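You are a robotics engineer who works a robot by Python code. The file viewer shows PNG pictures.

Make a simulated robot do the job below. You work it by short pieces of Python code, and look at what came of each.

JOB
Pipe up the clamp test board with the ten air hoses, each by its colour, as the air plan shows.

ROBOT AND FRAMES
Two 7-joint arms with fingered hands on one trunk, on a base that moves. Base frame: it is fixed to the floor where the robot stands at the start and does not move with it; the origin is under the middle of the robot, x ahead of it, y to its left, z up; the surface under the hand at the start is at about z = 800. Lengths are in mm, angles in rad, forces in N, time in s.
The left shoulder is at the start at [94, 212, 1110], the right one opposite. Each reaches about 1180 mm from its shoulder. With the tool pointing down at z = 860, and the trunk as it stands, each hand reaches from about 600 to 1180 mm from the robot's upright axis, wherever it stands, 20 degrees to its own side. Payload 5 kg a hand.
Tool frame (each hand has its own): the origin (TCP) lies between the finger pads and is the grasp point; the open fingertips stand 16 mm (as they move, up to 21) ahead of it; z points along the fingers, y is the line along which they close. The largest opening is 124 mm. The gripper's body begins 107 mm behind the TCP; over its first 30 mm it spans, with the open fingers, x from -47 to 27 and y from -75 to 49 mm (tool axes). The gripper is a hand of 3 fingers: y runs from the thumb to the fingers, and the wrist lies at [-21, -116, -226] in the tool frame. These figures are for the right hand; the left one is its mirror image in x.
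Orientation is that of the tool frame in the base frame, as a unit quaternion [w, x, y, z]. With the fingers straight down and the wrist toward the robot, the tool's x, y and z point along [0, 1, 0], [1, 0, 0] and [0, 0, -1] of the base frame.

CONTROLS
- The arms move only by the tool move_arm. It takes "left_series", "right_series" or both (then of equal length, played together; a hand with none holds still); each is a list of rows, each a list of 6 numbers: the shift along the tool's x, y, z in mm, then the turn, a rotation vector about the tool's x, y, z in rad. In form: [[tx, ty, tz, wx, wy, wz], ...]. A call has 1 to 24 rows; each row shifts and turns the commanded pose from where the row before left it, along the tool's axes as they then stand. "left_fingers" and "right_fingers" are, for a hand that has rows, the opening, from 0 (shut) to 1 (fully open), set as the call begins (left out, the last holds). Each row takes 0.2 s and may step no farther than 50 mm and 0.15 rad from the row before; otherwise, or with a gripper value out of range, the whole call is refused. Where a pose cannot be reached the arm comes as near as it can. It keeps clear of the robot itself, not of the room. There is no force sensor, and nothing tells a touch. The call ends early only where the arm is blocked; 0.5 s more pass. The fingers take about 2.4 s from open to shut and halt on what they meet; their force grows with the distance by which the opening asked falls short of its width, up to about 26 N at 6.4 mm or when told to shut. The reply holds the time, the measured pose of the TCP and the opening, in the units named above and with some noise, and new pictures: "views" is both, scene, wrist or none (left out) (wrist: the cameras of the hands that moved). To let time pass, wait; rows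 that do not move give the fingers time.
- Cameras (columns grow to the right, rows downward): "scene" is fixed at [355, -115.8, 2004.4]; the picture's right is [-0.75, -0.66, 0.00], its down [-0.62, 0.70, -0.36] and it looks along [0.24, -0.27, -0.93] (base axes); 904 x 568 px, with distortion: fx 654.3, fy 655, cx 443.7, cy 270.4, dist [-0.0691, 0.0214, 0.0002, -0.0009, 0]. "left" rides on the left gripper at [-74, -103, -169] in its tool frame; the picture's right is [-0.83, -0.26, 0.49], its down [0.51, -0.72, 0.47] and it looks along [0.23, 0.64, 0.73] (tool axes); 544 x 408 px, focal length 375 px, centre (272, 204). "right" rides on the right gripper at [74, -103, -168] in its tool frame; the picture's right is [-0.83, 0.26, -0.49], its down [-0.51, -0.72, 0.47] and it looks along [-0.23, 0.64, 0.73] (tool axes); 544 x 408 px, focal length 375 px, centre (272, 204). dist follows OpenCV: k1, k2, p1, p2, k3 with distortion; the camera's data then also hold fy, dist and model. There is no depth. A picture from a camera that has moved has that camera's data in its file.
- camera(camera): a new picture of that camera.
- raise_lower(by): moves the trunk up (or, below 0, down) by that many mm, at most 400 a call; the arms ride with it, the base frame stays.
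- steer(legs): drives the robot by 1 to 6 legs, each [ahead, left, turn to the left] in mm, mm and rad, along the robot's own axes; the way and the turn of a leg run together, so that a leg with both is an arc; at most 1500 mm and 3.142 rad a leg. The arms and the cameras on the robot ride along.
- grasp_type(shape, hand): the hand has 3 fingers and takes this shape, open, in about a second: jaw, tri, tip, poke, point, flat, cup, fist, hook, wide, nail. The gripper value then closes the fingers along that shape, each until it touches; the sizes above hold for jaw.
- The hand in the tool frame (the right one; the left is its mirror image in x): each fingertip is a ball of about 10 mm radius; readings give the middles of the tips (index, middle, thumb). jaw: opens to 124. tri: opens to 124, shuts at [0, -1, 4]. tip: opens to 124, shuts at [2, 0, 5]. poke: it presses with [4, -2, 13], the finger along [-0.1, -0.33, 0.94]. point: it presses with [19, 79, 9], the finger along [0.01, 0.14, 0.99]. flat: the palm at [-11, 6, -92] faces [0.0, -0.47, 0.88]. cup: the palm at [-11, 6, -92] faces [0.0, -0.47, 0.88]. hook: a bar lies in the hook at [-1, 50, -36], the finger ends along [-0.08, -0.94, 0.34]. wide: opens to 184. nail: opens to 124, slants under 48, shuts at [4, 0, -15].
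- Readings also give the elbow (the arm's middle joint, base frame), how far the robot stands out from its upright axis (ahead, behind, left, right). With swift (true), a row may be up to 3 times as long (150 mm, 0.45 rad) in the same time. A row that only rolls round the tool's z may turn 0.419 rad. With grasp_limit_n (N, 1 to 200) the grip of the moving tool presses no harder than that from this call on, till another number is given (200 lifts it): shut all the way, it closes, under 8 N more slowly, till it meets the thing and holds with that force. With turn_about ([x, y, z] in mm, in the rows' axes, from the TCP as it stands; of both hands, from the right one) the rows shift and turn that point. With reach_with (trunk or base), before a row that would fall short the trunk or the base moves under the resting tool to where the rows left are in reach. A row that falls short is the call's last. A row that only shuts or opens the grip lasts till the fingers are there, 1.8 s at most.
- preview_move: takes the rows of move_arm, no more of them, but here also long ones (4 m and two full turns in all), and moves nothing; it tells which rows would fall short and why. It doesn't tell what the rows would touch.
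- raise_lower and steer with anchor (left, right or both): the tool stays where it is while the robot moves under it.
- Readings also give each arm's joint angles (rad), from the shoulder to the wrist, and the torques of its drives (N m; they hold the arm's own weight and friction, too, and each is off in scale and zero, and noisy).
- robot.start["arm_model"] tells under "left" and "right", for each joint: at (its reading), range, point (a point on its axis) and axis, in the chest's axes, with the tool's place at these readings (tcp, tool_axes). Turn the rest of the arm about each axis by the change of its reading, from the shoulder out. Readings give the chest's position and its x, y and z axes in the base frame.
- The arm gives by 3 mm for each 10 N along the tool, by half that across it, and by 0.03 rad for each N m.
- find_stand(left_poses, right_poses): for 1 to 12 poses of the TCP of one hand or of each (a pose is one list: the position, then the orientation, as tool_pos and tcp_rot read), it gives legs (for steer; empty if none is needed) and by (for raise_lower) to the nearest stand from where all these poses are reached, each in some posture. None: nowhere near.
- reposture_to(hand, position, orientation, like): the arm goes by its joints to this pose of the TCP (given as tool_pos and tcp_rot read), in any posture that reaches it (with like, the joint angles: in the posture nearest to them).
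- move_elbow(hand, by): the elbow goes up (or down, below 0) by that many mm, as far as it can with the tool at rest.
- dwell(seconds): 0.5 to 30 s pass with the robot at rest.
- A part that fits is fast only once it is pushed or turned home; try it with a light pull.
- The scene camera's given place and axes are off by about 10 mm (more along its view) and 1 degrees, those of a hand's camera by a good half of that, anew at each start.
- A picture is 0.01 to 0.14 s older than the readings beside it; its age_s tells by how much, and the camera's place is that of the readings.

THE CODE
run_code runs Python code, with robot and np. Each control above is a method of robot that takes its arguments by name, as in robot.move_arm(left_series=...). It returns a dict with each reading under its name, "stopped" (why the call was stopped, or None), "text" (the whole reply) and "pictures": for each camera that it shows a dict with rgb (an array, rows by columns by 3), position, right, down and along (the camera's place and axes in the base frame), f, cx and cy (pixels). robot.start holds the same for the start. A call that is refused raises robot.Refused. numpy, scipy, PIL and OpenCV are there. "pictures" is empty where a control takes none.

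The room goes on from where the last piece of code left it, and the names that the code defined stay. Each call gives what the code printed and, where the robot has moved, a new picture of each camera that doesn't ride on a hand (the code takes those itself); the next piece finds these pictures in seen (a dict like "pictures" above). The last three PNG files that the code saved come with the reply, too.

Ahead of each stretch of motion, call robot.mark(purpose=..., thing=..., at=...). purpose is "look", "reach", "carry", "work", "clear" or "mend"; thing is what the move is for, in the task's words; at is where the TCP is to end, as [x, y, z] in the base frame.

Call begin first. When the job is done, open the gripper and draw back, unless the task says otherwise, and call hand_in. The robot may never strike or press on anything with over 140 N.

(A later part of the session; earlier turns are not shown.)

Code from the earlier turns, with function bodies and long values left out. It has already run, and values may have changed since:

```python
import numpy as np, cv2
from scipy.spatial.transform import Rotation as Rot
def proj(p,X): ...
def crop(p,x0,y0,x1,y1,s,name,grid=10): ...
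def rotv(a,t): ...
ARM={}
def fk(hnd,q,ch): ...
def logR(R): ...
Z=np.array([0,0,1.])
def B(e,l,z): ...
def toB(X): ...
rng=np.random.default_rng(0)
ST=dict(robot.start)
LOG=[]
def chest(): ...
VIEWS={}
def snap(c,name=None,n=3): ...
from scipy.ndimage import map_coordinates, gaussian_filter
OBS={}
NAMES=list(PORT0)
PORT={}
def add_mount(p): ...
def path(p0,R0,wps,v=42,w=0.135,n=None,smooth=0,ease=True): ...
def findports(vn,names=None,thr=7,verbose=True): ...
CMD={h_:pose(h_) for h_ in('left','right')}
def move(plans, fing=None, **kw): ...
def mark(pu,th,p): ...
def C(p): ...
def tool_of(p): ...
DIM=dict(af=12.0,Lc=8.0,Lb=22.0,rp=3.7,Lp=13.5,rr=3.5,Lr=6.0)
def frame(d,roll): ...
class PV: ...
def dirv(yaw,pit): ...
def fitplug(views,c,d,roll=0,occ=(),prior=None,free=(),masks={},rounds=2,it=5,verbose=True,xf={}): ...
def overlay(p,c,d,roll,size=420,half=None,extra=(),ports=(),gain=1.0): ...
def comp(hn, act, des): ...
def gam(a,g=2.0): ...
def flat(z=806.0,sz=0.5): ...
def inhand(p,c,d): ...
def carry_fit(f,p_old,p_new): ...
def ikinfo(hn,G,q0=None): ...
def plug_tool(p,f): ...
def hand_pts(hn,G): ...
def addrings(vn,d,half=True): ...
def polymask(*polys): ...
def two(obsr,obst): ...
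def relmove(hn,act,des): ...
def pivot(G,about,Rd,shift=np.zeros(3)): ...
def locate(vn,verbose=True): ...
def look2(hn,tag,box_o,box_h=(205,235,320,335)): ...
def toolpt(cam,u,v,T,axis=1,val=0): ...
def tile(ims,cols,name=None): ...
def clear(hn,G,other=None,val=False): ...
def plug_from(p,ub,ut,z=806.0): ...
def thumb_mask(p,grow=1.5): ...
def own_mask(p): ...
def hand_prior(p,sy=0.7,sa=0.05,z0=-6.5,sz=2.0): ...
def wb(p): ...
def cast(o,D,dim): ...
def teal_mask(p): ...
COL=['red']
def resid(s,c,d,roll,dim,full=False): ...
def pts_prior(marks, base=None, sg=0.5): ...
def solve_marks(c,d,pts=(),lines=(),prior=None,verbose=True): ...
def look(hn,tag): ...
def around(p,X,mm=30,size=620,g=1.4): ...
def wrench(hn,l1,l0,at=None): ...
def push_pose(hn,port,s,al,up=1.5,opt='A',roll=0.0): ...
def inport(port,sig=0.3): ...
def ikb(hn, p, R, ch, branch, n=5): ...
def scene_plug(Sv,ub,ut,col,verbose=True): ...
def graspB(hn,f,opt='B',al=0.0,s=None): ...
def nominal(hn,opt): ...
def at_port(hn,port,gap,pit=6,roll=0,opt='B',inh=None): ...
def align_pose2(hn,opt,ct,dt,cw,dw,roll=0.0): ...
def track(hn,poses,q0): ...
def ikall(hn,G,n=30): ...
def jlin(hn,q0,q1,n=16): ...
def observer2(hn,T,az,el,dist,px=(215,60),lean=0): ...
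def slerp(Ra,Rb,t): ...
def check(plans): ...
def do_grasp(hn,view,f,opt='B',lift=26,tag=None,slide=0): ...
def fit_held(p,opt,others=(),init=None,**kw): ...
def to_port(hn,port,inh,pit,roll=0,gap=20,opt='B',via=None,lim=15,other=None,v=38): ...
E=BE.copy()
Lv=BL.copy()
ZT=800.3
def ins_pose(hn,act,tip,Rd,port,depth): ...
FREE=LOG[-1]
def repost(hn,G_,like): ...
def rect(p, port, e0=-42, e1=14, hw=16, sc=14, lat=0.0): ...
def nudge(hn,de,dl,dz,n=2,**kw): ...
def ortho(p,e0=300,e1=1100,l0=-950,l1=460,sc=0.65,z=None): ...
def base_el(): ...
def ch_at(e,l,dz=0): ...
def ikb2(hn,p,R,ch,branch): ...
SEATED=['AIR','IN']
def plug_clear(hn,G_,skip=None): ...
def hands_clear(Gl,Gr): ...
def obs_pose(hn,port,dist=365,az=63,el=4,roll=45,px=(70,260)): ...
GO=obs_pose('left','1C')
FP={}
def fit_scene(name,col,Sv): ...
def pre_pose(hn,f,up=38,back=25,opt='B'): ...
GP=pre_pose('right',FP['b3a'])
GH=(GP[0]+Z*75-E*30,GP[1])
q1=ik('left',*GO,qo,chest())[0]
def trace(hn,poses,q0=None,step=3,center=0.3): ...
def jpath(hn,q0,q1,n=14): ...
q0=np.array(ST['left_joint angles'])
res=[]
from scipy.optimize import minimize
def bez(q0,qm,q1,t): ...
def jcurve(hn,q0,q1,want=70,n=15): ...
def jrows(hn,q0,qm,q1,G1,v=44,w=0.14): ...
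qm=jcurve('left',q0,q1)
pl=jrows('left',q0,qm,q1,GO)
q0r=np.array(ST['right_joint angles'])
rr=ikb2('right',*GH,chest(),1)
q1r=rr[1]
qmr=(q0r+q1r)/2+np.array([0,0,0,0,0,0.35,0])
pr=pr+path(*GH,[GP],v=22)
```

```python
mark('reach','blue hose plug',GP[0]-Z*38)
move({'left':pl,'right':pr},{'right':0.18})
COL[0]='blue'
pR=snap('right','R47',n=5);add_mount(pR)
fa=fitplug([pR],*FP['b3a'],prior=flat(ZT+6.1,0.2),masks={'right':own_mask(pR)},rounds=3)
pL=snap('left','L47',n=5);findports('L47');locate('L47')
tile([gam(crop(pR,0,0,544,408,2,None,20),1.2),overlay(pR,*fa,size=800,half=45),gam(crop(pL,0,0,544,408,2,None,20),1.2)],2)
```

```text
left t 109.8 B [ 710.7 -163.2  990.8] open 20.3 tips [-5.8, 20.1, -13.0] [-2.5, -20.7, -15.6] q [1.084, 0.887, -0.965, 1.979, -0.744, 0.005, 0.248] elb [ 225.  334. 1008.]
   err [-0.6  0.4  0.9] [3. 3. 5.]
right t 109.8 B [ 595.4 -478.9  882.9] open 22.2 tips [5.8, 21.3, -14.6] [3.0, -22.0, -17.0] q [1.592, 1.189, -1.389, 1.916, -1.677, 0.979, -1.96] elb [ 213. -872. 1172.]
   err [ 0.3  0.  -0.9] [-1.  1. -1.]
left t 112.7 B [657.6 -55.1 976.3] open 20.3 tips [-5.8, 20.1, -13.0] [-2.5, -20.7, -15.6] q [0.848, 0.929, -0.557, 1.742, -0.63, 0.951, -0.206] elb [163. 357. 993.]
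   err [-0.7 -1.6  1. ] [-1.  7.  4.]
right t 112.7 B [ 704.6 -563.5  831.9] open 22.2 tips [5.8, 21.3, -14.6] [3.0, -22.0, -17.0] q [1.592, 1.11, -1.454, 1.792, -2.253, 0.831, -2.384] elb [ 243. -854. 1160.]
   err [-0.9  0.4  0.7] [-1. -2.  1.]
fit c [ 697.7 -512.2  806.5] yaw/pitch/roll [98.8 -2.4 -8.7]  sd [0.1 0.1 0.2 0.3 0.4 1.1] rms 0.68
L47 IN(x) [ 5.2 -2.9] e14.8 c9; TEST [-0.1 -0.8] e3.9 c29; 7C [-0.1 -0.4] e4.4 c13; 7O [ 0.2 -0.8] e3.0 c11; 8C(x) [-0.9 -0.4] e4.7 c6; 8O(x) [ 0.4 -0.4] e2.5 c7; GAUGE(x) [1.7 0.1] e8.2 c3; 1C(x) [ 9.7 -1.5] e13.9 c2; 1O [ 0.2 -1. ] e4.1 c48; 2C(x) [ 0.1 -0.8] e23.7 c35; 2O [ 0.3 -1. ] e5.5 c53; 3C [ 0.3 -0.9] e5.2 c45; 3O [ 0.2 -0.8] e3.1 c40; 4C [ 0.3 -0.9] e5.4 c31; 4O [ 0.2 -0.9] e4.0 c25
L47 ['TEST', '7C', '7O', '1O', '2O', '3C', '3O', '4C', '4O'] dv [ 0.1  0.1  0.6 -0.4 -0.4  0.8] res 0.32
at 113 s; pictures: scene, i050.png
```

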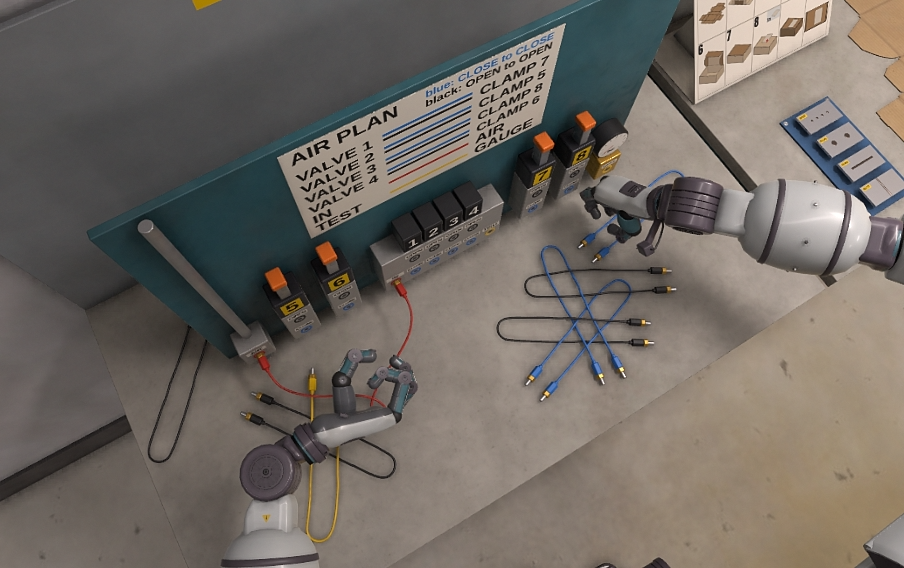

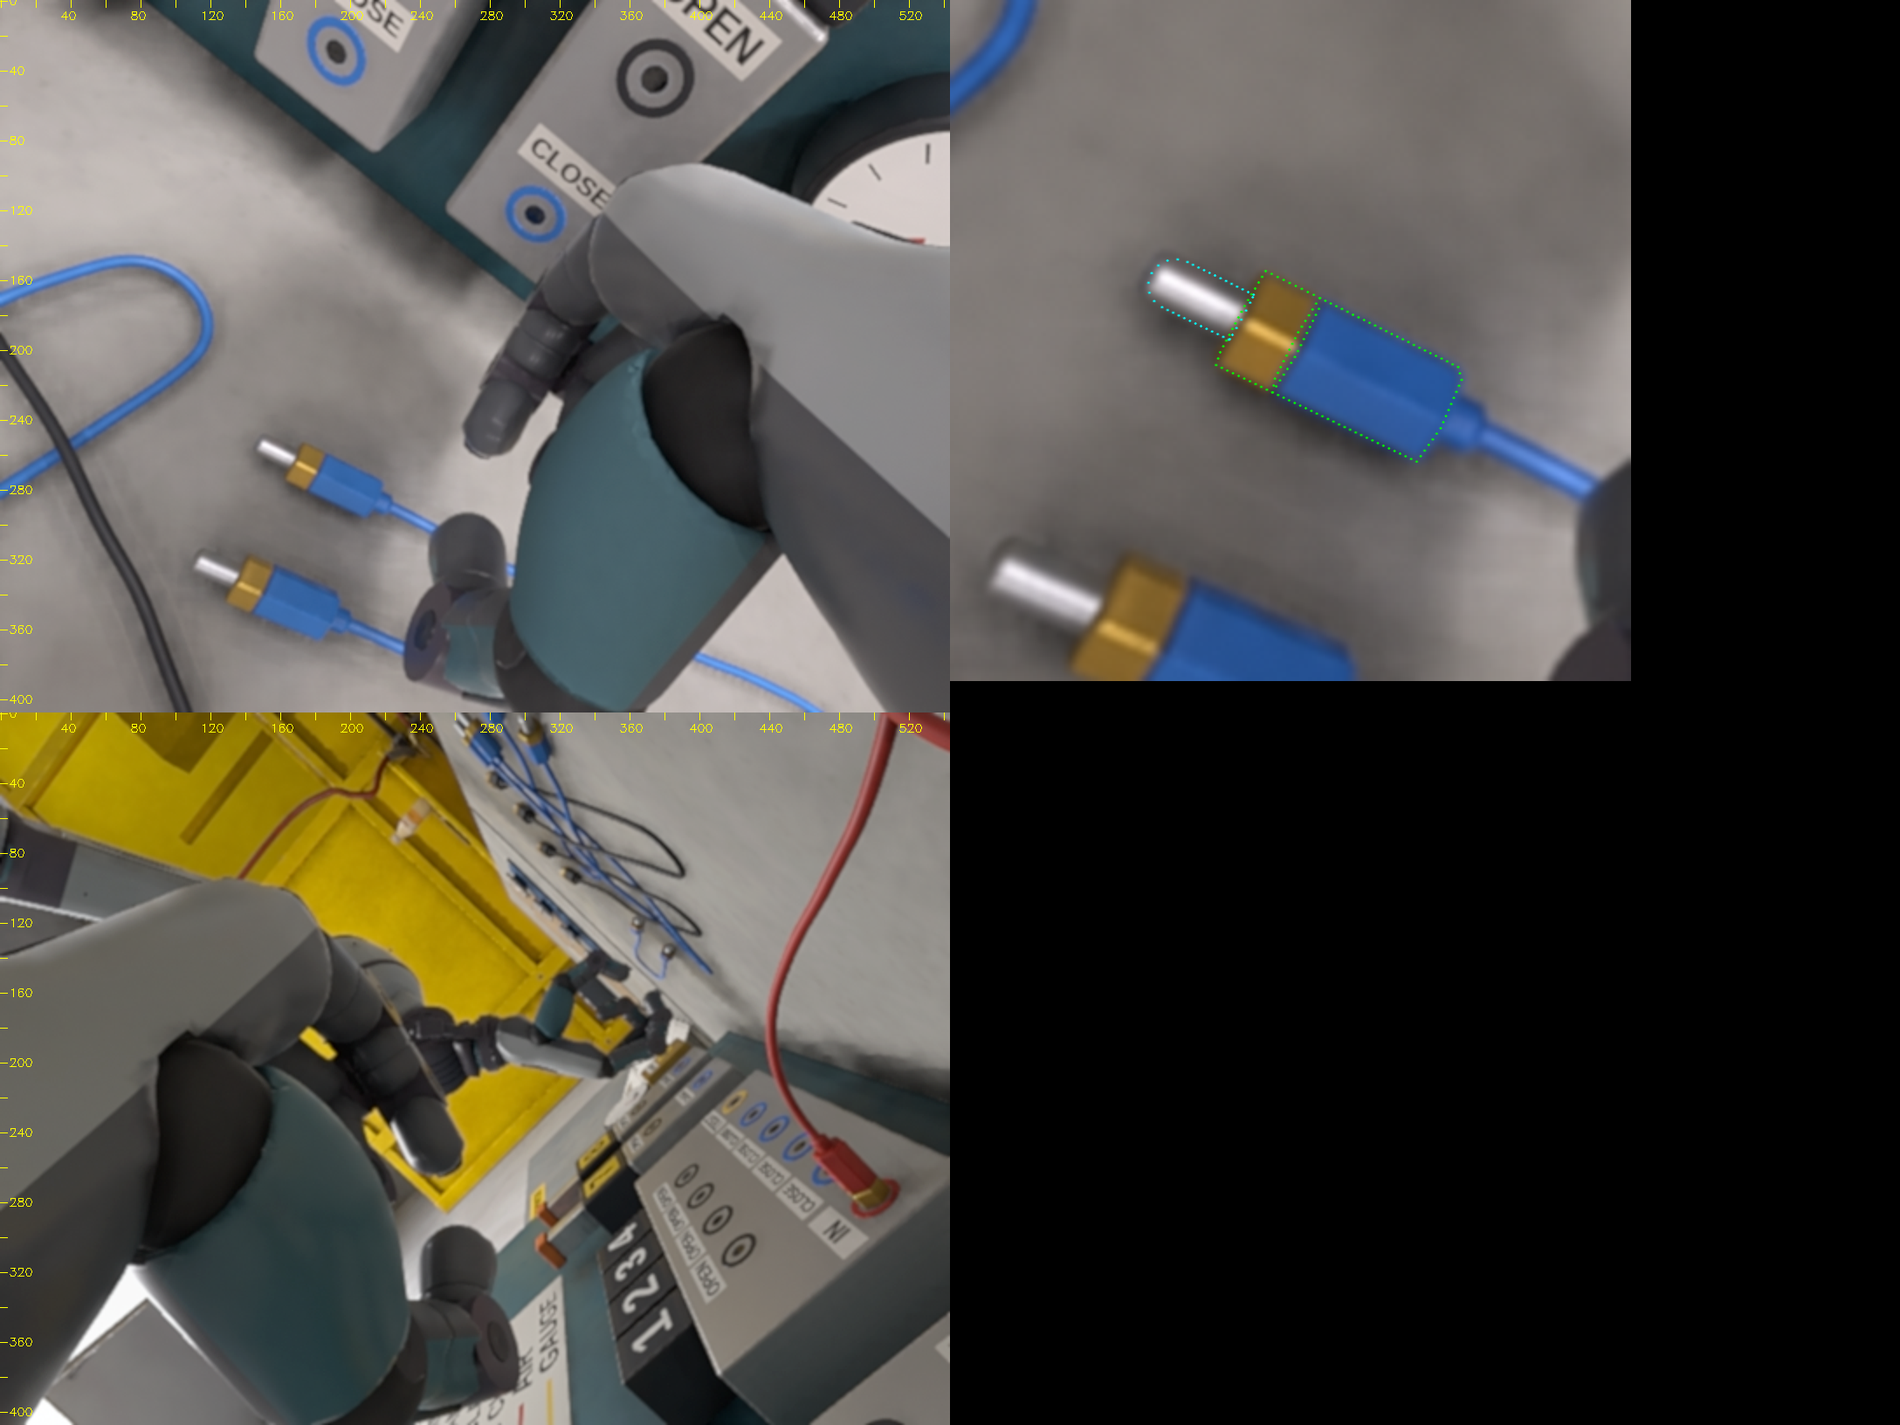

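```python
def descend(hn,view,f,slide=25,opt='B',s=None):
    G_=graspB(hn,f,opt,s=s);g=comp(hn,tool_of(view),G_);l0=LOG[-1];dh=dirv(np.arctan2(f[1][1],f[1][0]),0)
    p,R=CMD[hn];n=max(1,int(round((p[2]-g[0][2]-9)/16)));a=(g[0]+Z*9-dh*slide,g[1])
    rows=path(p,R,[a],n=n,ease=False)
    if slide: rows+=[(g[0]+Z*3-dh*slide,g[1]),(g[0]+Z*1.9-dh*slide*.72,g[1]),(g[0]+Z*1.8-dh*slide*.38,g[1]),(g[0]+Z*1.4-dh*2,g[1]),g]
    else: rows+=[(g[0]+Z*3,g[1]),g]
    move({hn:rows});print('  down z',round(ST[hn+'_tool_pos'][2],1),'want',round(G_[0][2],1));wrench(hn,LOG[-1],l0)
def pinch(hn,lift=26):
    move({hn:[CMD[hn]]},{hn:0},grasp_limit_n=9)
    p,R=CMD[hn];move({hn:[(p,R),(p,R),(p+Z*4,R),(p+Z*11,R),(p+Z*19,R),(p+Z*lift,R)]})
descend('right',pR,fa)
pR=snap('right','R48',n=5)
tile([gam(crop(pR,130,190,370,408,4,None,10),1.3),overlay(pR,*fa,size=800,half=45,gain=1.3)],2)
```

```text
right t 114.3 B [ 699.9 -537.5  796. ] open 22.6 tips [4.7, 21.2, -15.0] [2.4, -21.8, -16.4] q [1.566, 1.066, -1.487, 1.785, -2.344, 0.812, -2.295] elb [ 254. -843. 1141.]
   err [-2.6  1.1  3.5] [-0. -5.  2.]
  down z 796.0 want 793.2
hand pushes with [-3.4  0.6  0.2] res [-0.6  0.1  0.9 -0.6  0.5 -0.   0.1] | full [-4.9  1.5  0.3] [-0.29 -0.43 -0.23]
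at 115 s; pictures: scene, i051.png
```

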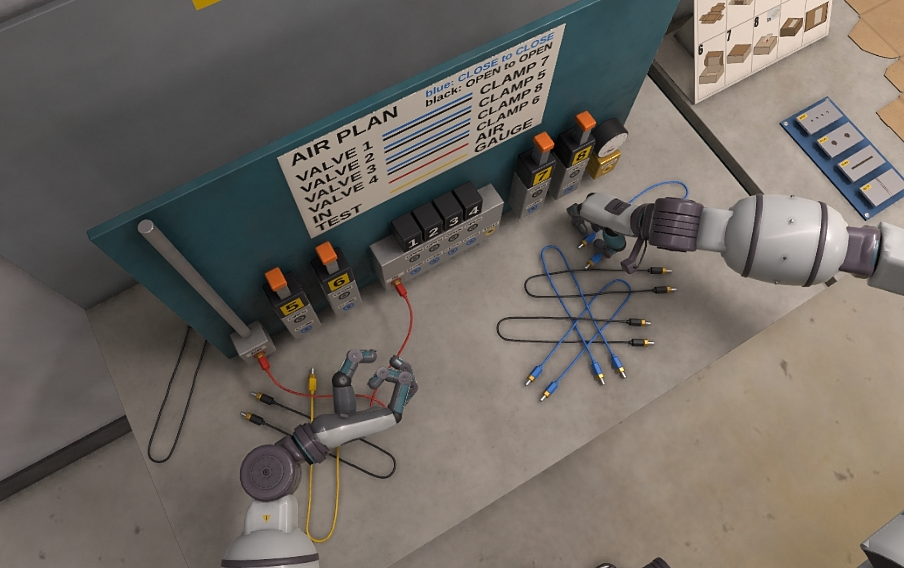

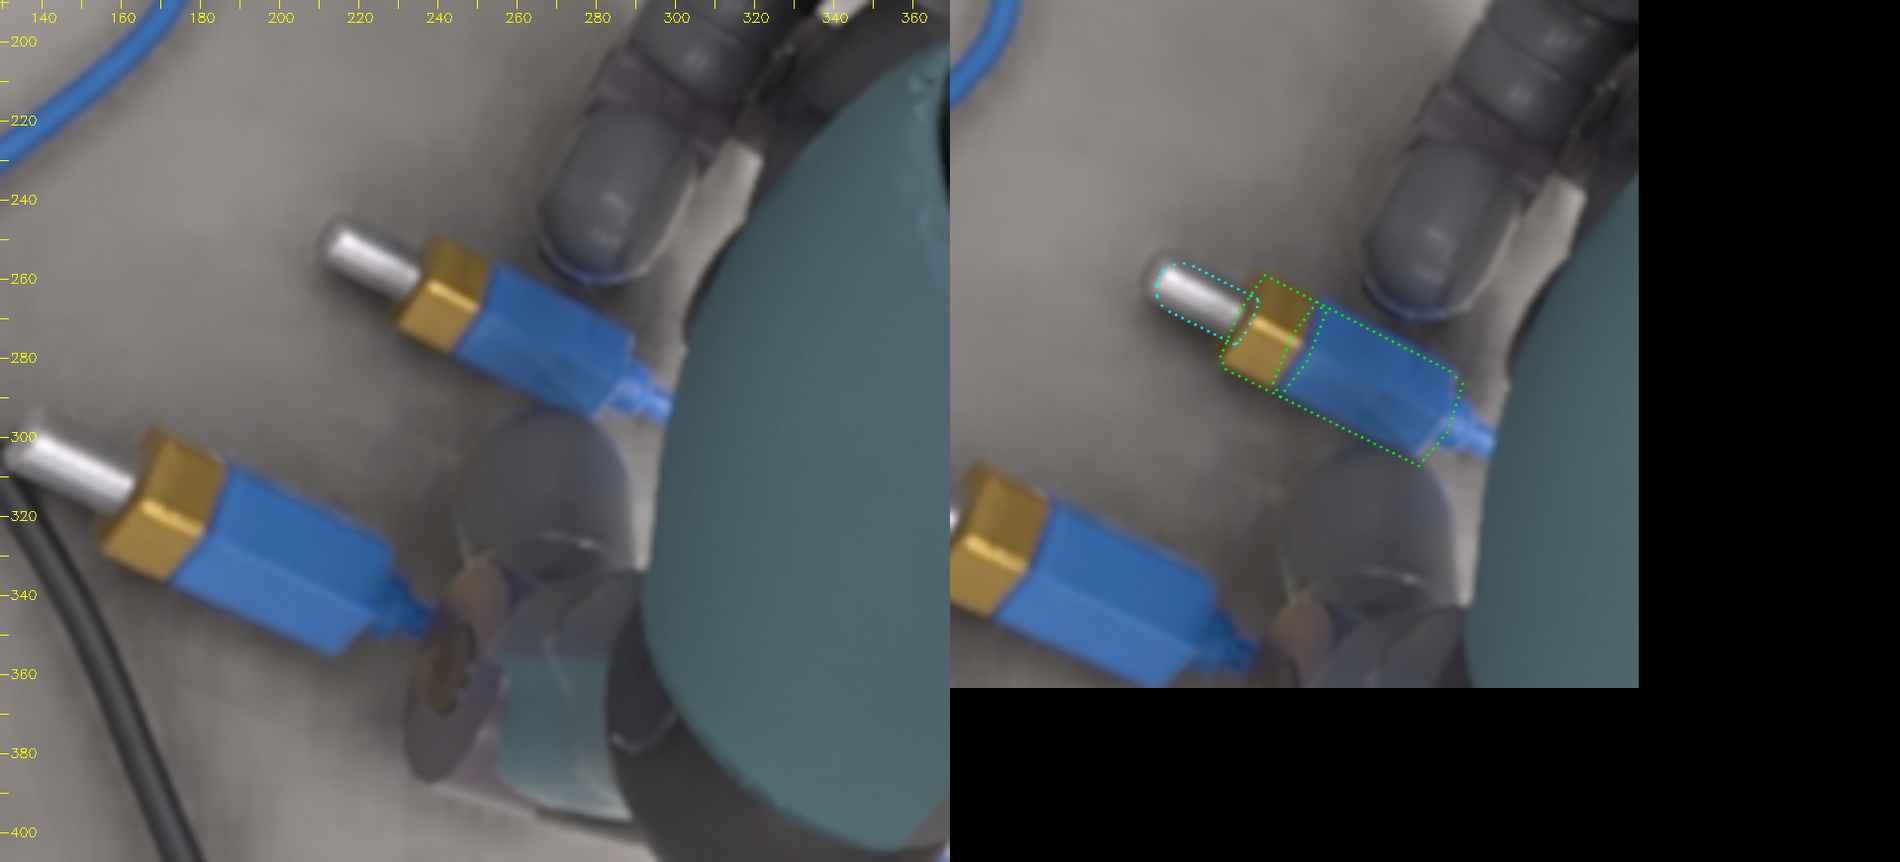

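```python
pinch('right')
pR=snap('right','R49',n=5);add_mount(pR)
fh=fit_held(pR,'B')
tile([gam(crop(pR,130,190,370,408,4,None,10),1.3),overlay(pR,*fh,size=800,half=40,gain=1.3)],2)
```

```text
right t 115.9 B [ 700.  -537.   795.7] open 10.1 tips [5.5, 12.9, -15.0] [2.4, -16.6, -17.0] q [1.566, 1.065, -1.489, 1.785, -2.344, 0.813, -2.295] elb [ 254. -843. 1141.]
   err [-2.5  1.7  3.2] [-0. -5.  2.]
right t 118.2 B [ 702.6 -539.8  818.8] open 5.2 tips [6.1, 12.1, -13.9] [3.0, -15.6, -16.6] q [1.592, 1.079, -1.475, 1.806, -2.306, 0.843, -2.32] elb [ 254. -842. 1154.]
   err [ 0.1 -1.1  0.3] [-2. -4.  2.]
fit c [ 698.  -513.4  826.5] yaw/pitch/roll [100.3  -7.6  53.6]  sd [0.3 0.3 0.6 0.6 0.8 1.3] rms 0.94
  tool: c [26.4 -1.2 -7. ] d [ 0.99 -0.03  0.13] | index [-12.7   4.2 -21.4] thumb [ 15.1   6.5 -24.1]
at 118 s; pictures: scene, i052.png
```

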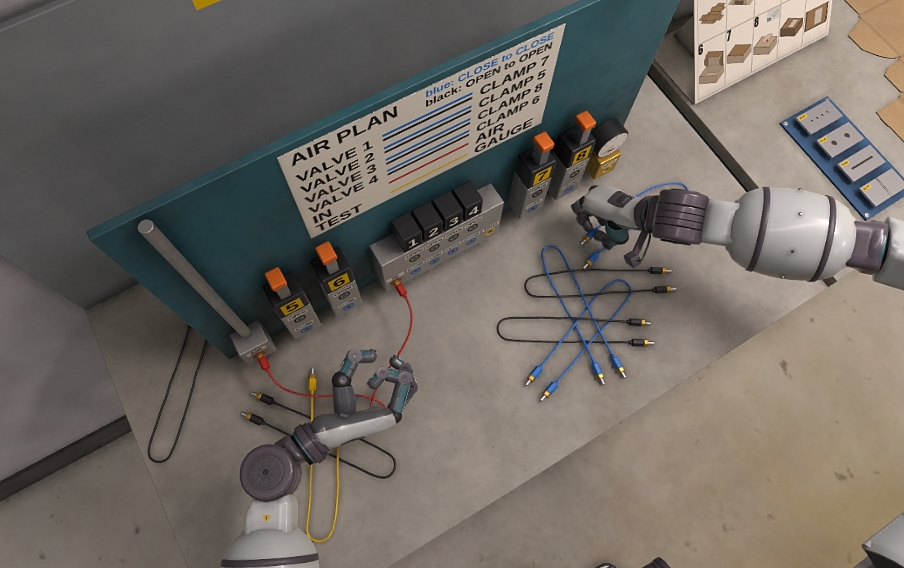

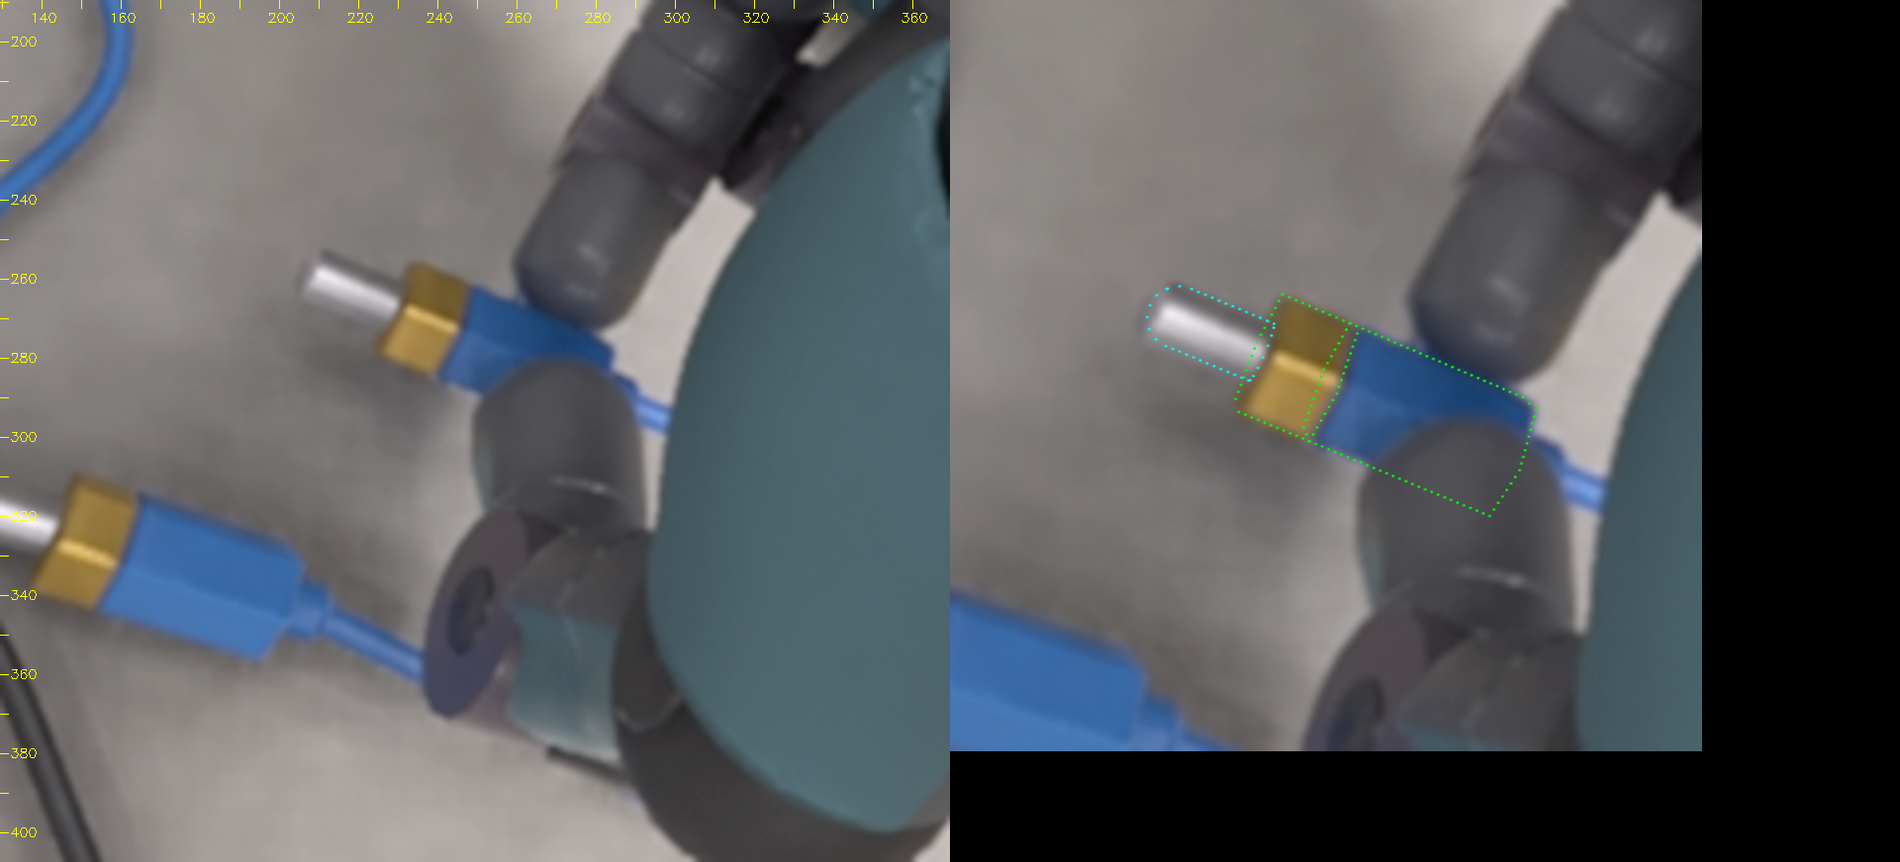

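```python
def carry_to(hn,port,inh,tilt=11,roll=0,gap=49,via=(),other=None,lim=15,v=40,dry=False,fing=None):
    pit=tilt-np.degrees(np.arcsin(inh[1][2]));GI=at_port(hn,port,gap,pit,roll,'B',inh);GS=at_port(hn,port,0,pit,roll,'B',inh)
    print('plug pitch',round(pit,1),'| seated',clear(hn,GS),plug_clear(hn,GS))
    p,R=CMD[hn];pl=path(p,R,list(via(GI) if callable(via) else via)+[(GI[0]-E*25+Z*4,GI[1]),GI],v=v,w=0.14,smooth=2);plans={hn:pl}
    if other: plans.update(other)
    ok=check(plans);trace(hn,pl,step=40,center=0.0)
    if ok and not dry:
        mark('carry',f'{COL[0]} hose plug to {NM(port)}',GS[0]);move(plans,{hn:0,**(fing or {})},grasp_limit_n=lim)
    return ok
def NM(k): return k if len(k)>2 or k=='IN' else ('valve ' if int(k[0])<5 else 'clamp ')+k[0]+(' CLOSE' if k[1]=='C' else ' OPEN')
def both(hn,port,tag,f0,vprev,gapmm=70,show=True):
    ot='right' if hn=='left' else 'left';own,oth=look(hn,tag);f=carry_fit(f0,vprev,own);return own,oth,f
inh=plug_tool(pR,fh);vprev=pR
p,R=CMD['right']
carry_to('right','1C',inh,11,-14,via=lambda GI:[(B(680,-500,885),slerp(R,GI[1],0.15))])
own,oth,fb=both('right','1C','50',fh,vprev)
tile([gam(crop(own,0,0,544,408,2,None,20),1.3),gam(crop(oth,0,0,544,408,2,None,20),1.3),rect(own,'1C',-90,14,sc=9),rect(oth,'1C',-90,14,sc=9)],2)
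```

```text
plug pitch 3.4 | seated board 10.9(#13,box1) table 65(#0) (np.float64(6.0), 'IN', 11)
right: n 15 board 25@0 table 46@0 | hands 69@14 | every row is in reach
   0 [ 1.6   1.08 -1.45  1.86 -2.33  0.93 -2.21] err 0.0 mg 0.53 elb [ 255. -844. 1156.] wr [ 582. -558. 1067.]
   14 [ 1.59  0.23 -1.31  1.48 -2.32  1.99 -0.39] err 0.0 mg 0.02 elb [ 453. -514. 1069.] wr [ 653. -120. 1102.]
right t 121.7 B [ 714.8 -180.9  864.1] open 4.5 tips [7.5, 12.3, -13.8] [3.2, -13.3, -16.5] q [1.854, 0.248, -1.674, 1.478, -1.981, 1.758, -0.23] elb [ 483. -521. 1177.]
   err [-0.6 -1.1  1.2] [ 1.  3. -1.]
L50 ['1O', '2O', '3C', '3O', '4O'] dv [ 0.2  0.1  0.3 -1.5  0.   0.3] res 0.08
at 122 s; pictures: scene, i053.png
```

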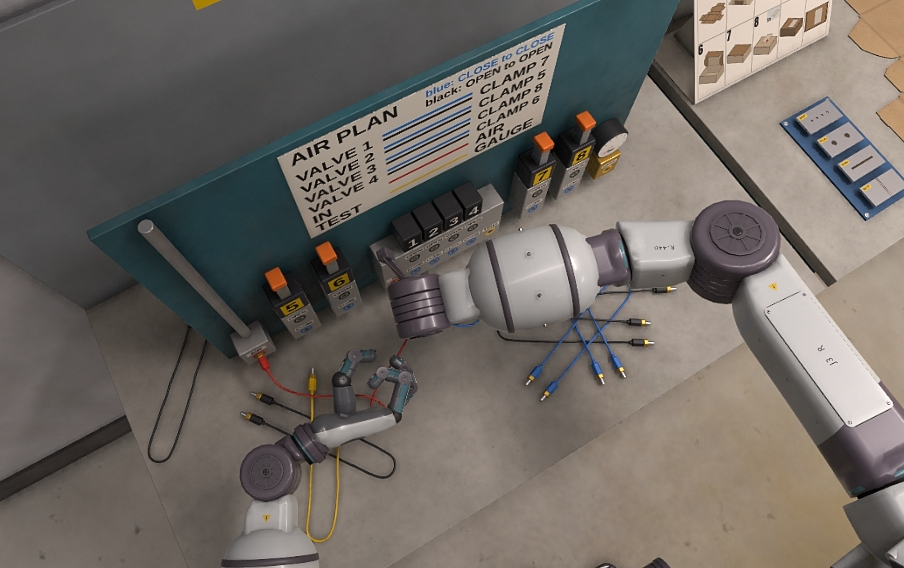

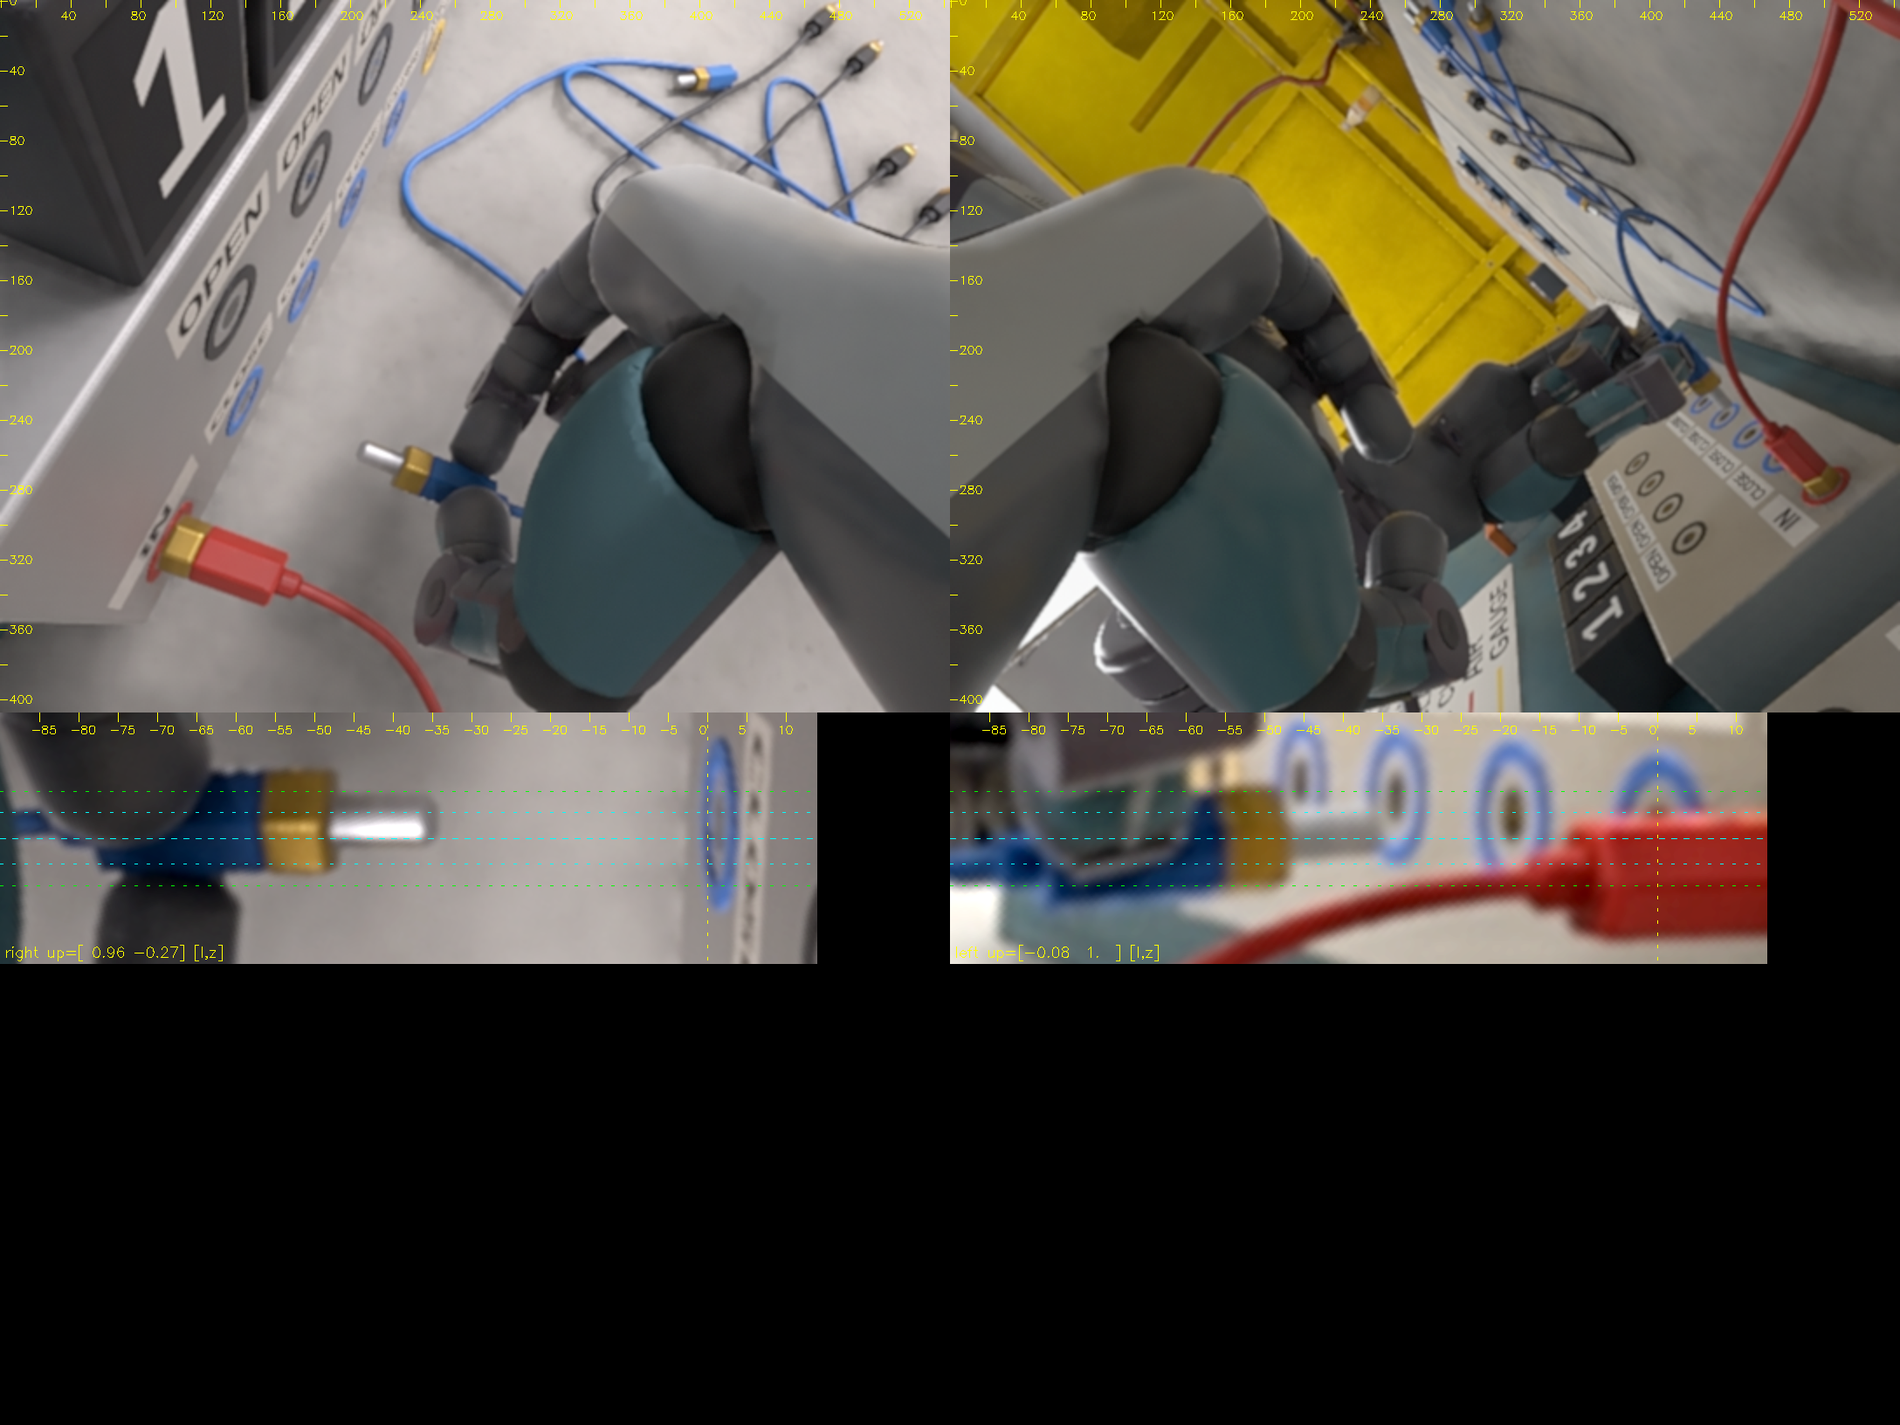

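```python
def ringcol(k): return 'red' if k in('IN','AIR') else 'yellow' if k in('TEST','GAUGE') else 'blue' if k[1]=='C' else 'black'
def ringmap(p,col):
    im=p['rgb'].astype(float);r,g,b=im[...,0],im[...,1],im[...,2];m=im.mean(2)+12
    if col=='blue': return (b-r)/m
    if col=='red': return (r-(g+b)/2)/m
    if col=='yellow': return ((r+g)/2-b)/m
    return -np.log(m)
def rings(vn,keys=None,verbose=True,rng_=7):
    # photometric tie of a view to the free port rings, also at grazing angles
    p=VIEWS[vn];p.pop('dv',None);c=C(p);H,W=p['rgb'].shape[:2];msk=own_mask(p);an=np.linspace(0,2*np.pi,40,endpoint=False);cs=np.c_[np.cos(an),np.sin(an)]
    circ=lambda k,r:proj(c,PORT[k]+r*(cs[:,:1]*Lv+cs[:,1:]*Z));items=[]
    for k in keys or NAMES:
        if k in SEATED or (PORT[k]-c['position'])@c['along']<60 or (PORT[k]-c['position'])@E<4 or np.linalg.norm(PORT[k]-c['position'])>420: continue
        U=[circ(k,r) for r in(7.8,9.6,12.6)]
        if U[2].min()<6 or U[2][:,0].max()>W-7 or U[2][:,1].max()>H-7 or msk[U[2][:,1].astype(int),U[2][:,0].astype(int)].any(): continue
        items.append((k,ringmap(p,ringcol(k)),U))
    def sc(it,d): k,M,U=it;v=[map_coordinates(M,[u[:,1]+d[1],u[:,0]+d[0]],order=3,prefilter=False,mode='nearest').mean() for u in U];return (v[0]+v[1])/2-v[2]
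    if not items: print(vn,'no rings');return
    g=np.arange(-rng_,rng_+.1,1.0);best=max((sum(sc(it,(a,b)) for it in items),a,b) for a in g for b in g);o=[]
    for kk in [kk for kk in OBS if kk[0]==vn]: OBS.pop(kk)
    for it in items:
        s=minimize(lambda d:-sc(it,d),best[1:],method='Nelder-Mead',options=dict(xatol=.02,fatol=1e-5,initial_simplex=np.array(best[1:])+[[0,0],[.6,0],[0,.6]]))
        ok=np.linalg.norm(s.x-best[1:])<2.2 and -s.fun>0.035;o.append(f"{it[0]}{'' if ok else '(x)'} {s.x.round(1)} {-s.fun:.2f}")
        if ok: OBS[(vn,it[0])]=proj(c,PORT[it[0]])[0]+s.x
    if verbose: print(vn,'; '.join(o))
    locate(vn)
def sphere_mask(view,X,r):
    q=C(view);m=np.zeros((408,544),np.uint8)
    for x,rr in zip(X,r):
        dep=(x-q['position'])@q['along']
        if dep<30: continue
        v=x-q['position'];v/=np.linalg.norm(v);a=np.cross(v,Z);a/=np.linalg.norm(a);b=np.cross(v,a);an=np.arange(20)*np.pi/10
        cv2.fillPoly(m,[np.round(proj(q,x+rr*(np.cos(an)[:,None]*a+np.sin(an)[:,None]*b))*8).astype(np.int32)],1,8,3)
    return m>0
def thumb_in(view,own):
    tp,tR=tool_of(own);t=own['tips'][2];sx=1 if own['cam']=='right' else -1;k=np.array([3*sx,-38,-28.]);k2=np.array([3*sx,-52,-55.])
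    S_=[t+(k-t)*a for a in(0,.25,.5,.75,1)]+[(k+k2)/2,k2];return sphere_mask(view,tp+np.array(S_)@tR.T,[12,12.5,13.5,15,16.5,19,21])
def seated_in(view,skip=None):
    q=C(view);X=[PORT[k]-E*s for k in SEATED if k!=skip for s in(0,5,10,15,20,25,30,35)];return sphere_mask(view,X,[8.5]*len(X))
def fit2(own,oth,f,port,extra=None):
    m=thumb_in(oth,own)|own_mask(oth)|seated_in(oth)
    if extra is not None: m|=extra
    f=fitplug([own,oth],*f,prior=hand_prior(own,sy=1.0,sa=0.15,z0=-9,sz=3),masks={own['cam']:own_mask(own),oth['cam']:m},rounds=3)
    t=toB(f[0]+f[1]*12.7-PORT[port]);print('  tip rel. port',t.round(1));inhand(own,*f[:2]);return f
def rect2(p,port,f,e0,e1,sc=10,hw=14):
    a=rect(p,port,e0,e1,hw,sc);q=C(p);v=PORT[port]-q['position'];n=np.cross(v,E);n/=np.linalg.norm(n);n*=np.sign(n[2]) if abs(n[2])>0.7 else np.sign(n@Lv);N=np.cross(n,E)
    def px(X):
        X=np.atleast_2d(X);r=X-q['position'];Y=q['position']+r*(((PORT[port]-q['position'])@N)/(r@N))[:,None]-PORT[port];return np.round(np.c_[(Y@E-e0)*sc,(hw-Y@n)*sc]*8).astype(np.int32)
    F=frame(f[1],f[2]);an=np.radians(60*np.arange(6));hexa=np.c_[np.cos(an),np.sin(an),0*an]*DIM['af']/np.sqrt(3);an=np.arange(16)*np.pi/8;ci=np.c_[np.cos(an),np.sin(an),0*an]
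    for sh,z0,z1 in((hexa,0,-8),(hexa,-8,-29),(ci*3.25,0,12.7)): cv2.polylines(a,[cv2.convexHull(px(np.vstack([f[0]+(sh+[0,0,z])@F.T for z in(z0,z1)])))],True,(255,0,255),1,cv2.LINE_AA,3)
    cv2.polylines(a,[px(PORT[port]+11*(ci[:,:1]*Lv+ci[:,1:2]*Z))],True,(255,255,0),1,cv2.LINE_AA,3)
    return a
rings('R50');fb=carry_fit(fh,vprev,own);f50=fit2(own,oth,fb,'1C')
tile([rect2(own,'1C',f50,-85,10),rect2(oth,'1C',f50,-85,10)],2)
```

```text
R50 TEST [-2.6  0.5] 0.17; 1C [-4.2  1.8] 0.33; 1O(x) [-6.3  3.6] 0.41; 2C [-3.6  1.3] 0.30; 2O [-4.9  1.9] 0.39; 3C [-3.1  0.8] 0.27; 3O [-4.1  1.2] 0.35; 4C [-2.8  0.8] 0.24
R50 ['TEST', '1C', '2C', '2O', '3C', '3O', '4C'] dv [-1.3 -1.9  0.3  1.5  0.6  0.3] res 0.2
fit c [ 740.2 -181.5  875.4] yaw/pitch/roll [ 1.2  5.3 71.3]  sd [0.1 0.1 0.2 0.4 0.5 1.3] rms 0.67
  tip rel. port [-36.2   0.5   1.2]
  tool: c [26.8 -1.4 -6.2] d [ 0.99 -0.06  0.1 ] | index [-13.5   2.4 -20.7] thumb [ 11.   10.8 -23.8]
at 122 s; pictures: i054.png
```

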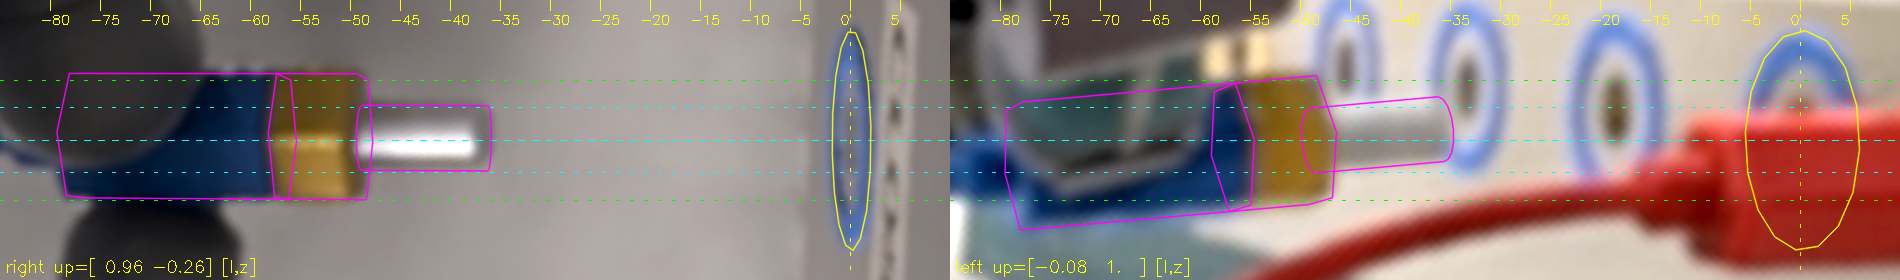

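```python
def approach(hn,port,f,view,gap=3.0,dyaw=0,dpit=0,off=(0,0)):
    act=tool_of(view);tip=f[0]+f[1]*12.7;Rd=rotv(Z,np.radians(dyaw))@rotv(-Lv,np.radians(dpit))
    g=ins_pose(hn,act,tip,Rd,port,-gap);g=(g[0]+Lv*off[0]+Z*off[1],g[1]);p,R=CMD[hn];dist=(g[0]-p)@E
    rows=path(p,R,[(g[0]-E*dist*.4,g[1]),g],n=max(2,int(np.ceil(dist/12))+1));move({hn:rows});FREE[hn]=LOG[-1]
def recheck(hn,port,f,vprev,tag,e0=-50):
    ot='right' if hn=='left' else 'left';a,b=hn[0].upper()+tag,ot[0].upper()+tag
    own=snap(hn,a,n=5);oth=snap(ot,b,n=5);findports(b,verbose=False);locate(b)
    if (PORT[port]-own['position'])@E>4: rings(a)
    if 'dv' not in own and 'dv' in vprev: own['dv']=vprev['dv'].copy()
    fb=carry_fit(f,vprev,own);print('  carried tip',toB(fb[0]+fb[1]*12.7-PORT[port]).round(1));return own,oth,fb
FREE={}
approach('right','1C',f50,own)
own2,oth2,fb=recheck('right','1C',f50,own,'51')
tile([rect2(own2,'1C',fb,-50,10,15),rect2(oth2,'1C',fb,-50,10,15),rect(own2,'1C',-50,10,14,15),rect(oth2,'1C',-50,10,14,15)],2)
```

```text
right t 123.0 B [ 748.4 -181.2  862.5] open 4.5 tips [7.5, 12.3, -13.8] [3.2, -13.3, -16.5] q [1.859, 0.218, -1.674, 1.368, -1.988, 1.726, -0.305] elb [ 485. -509. 1179.]
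   err [-0.3 -0.9  0.7] [ 1.  3. -1.]
L51 ['TEST', '1O', '2O'] dv [-0.   1.1  1.1  1.8 -1.1 -0.2] res 2.71
  carried tip [-2.8 -1.2 -1.1]
at 123 s; pictures: scene, i055.png
```

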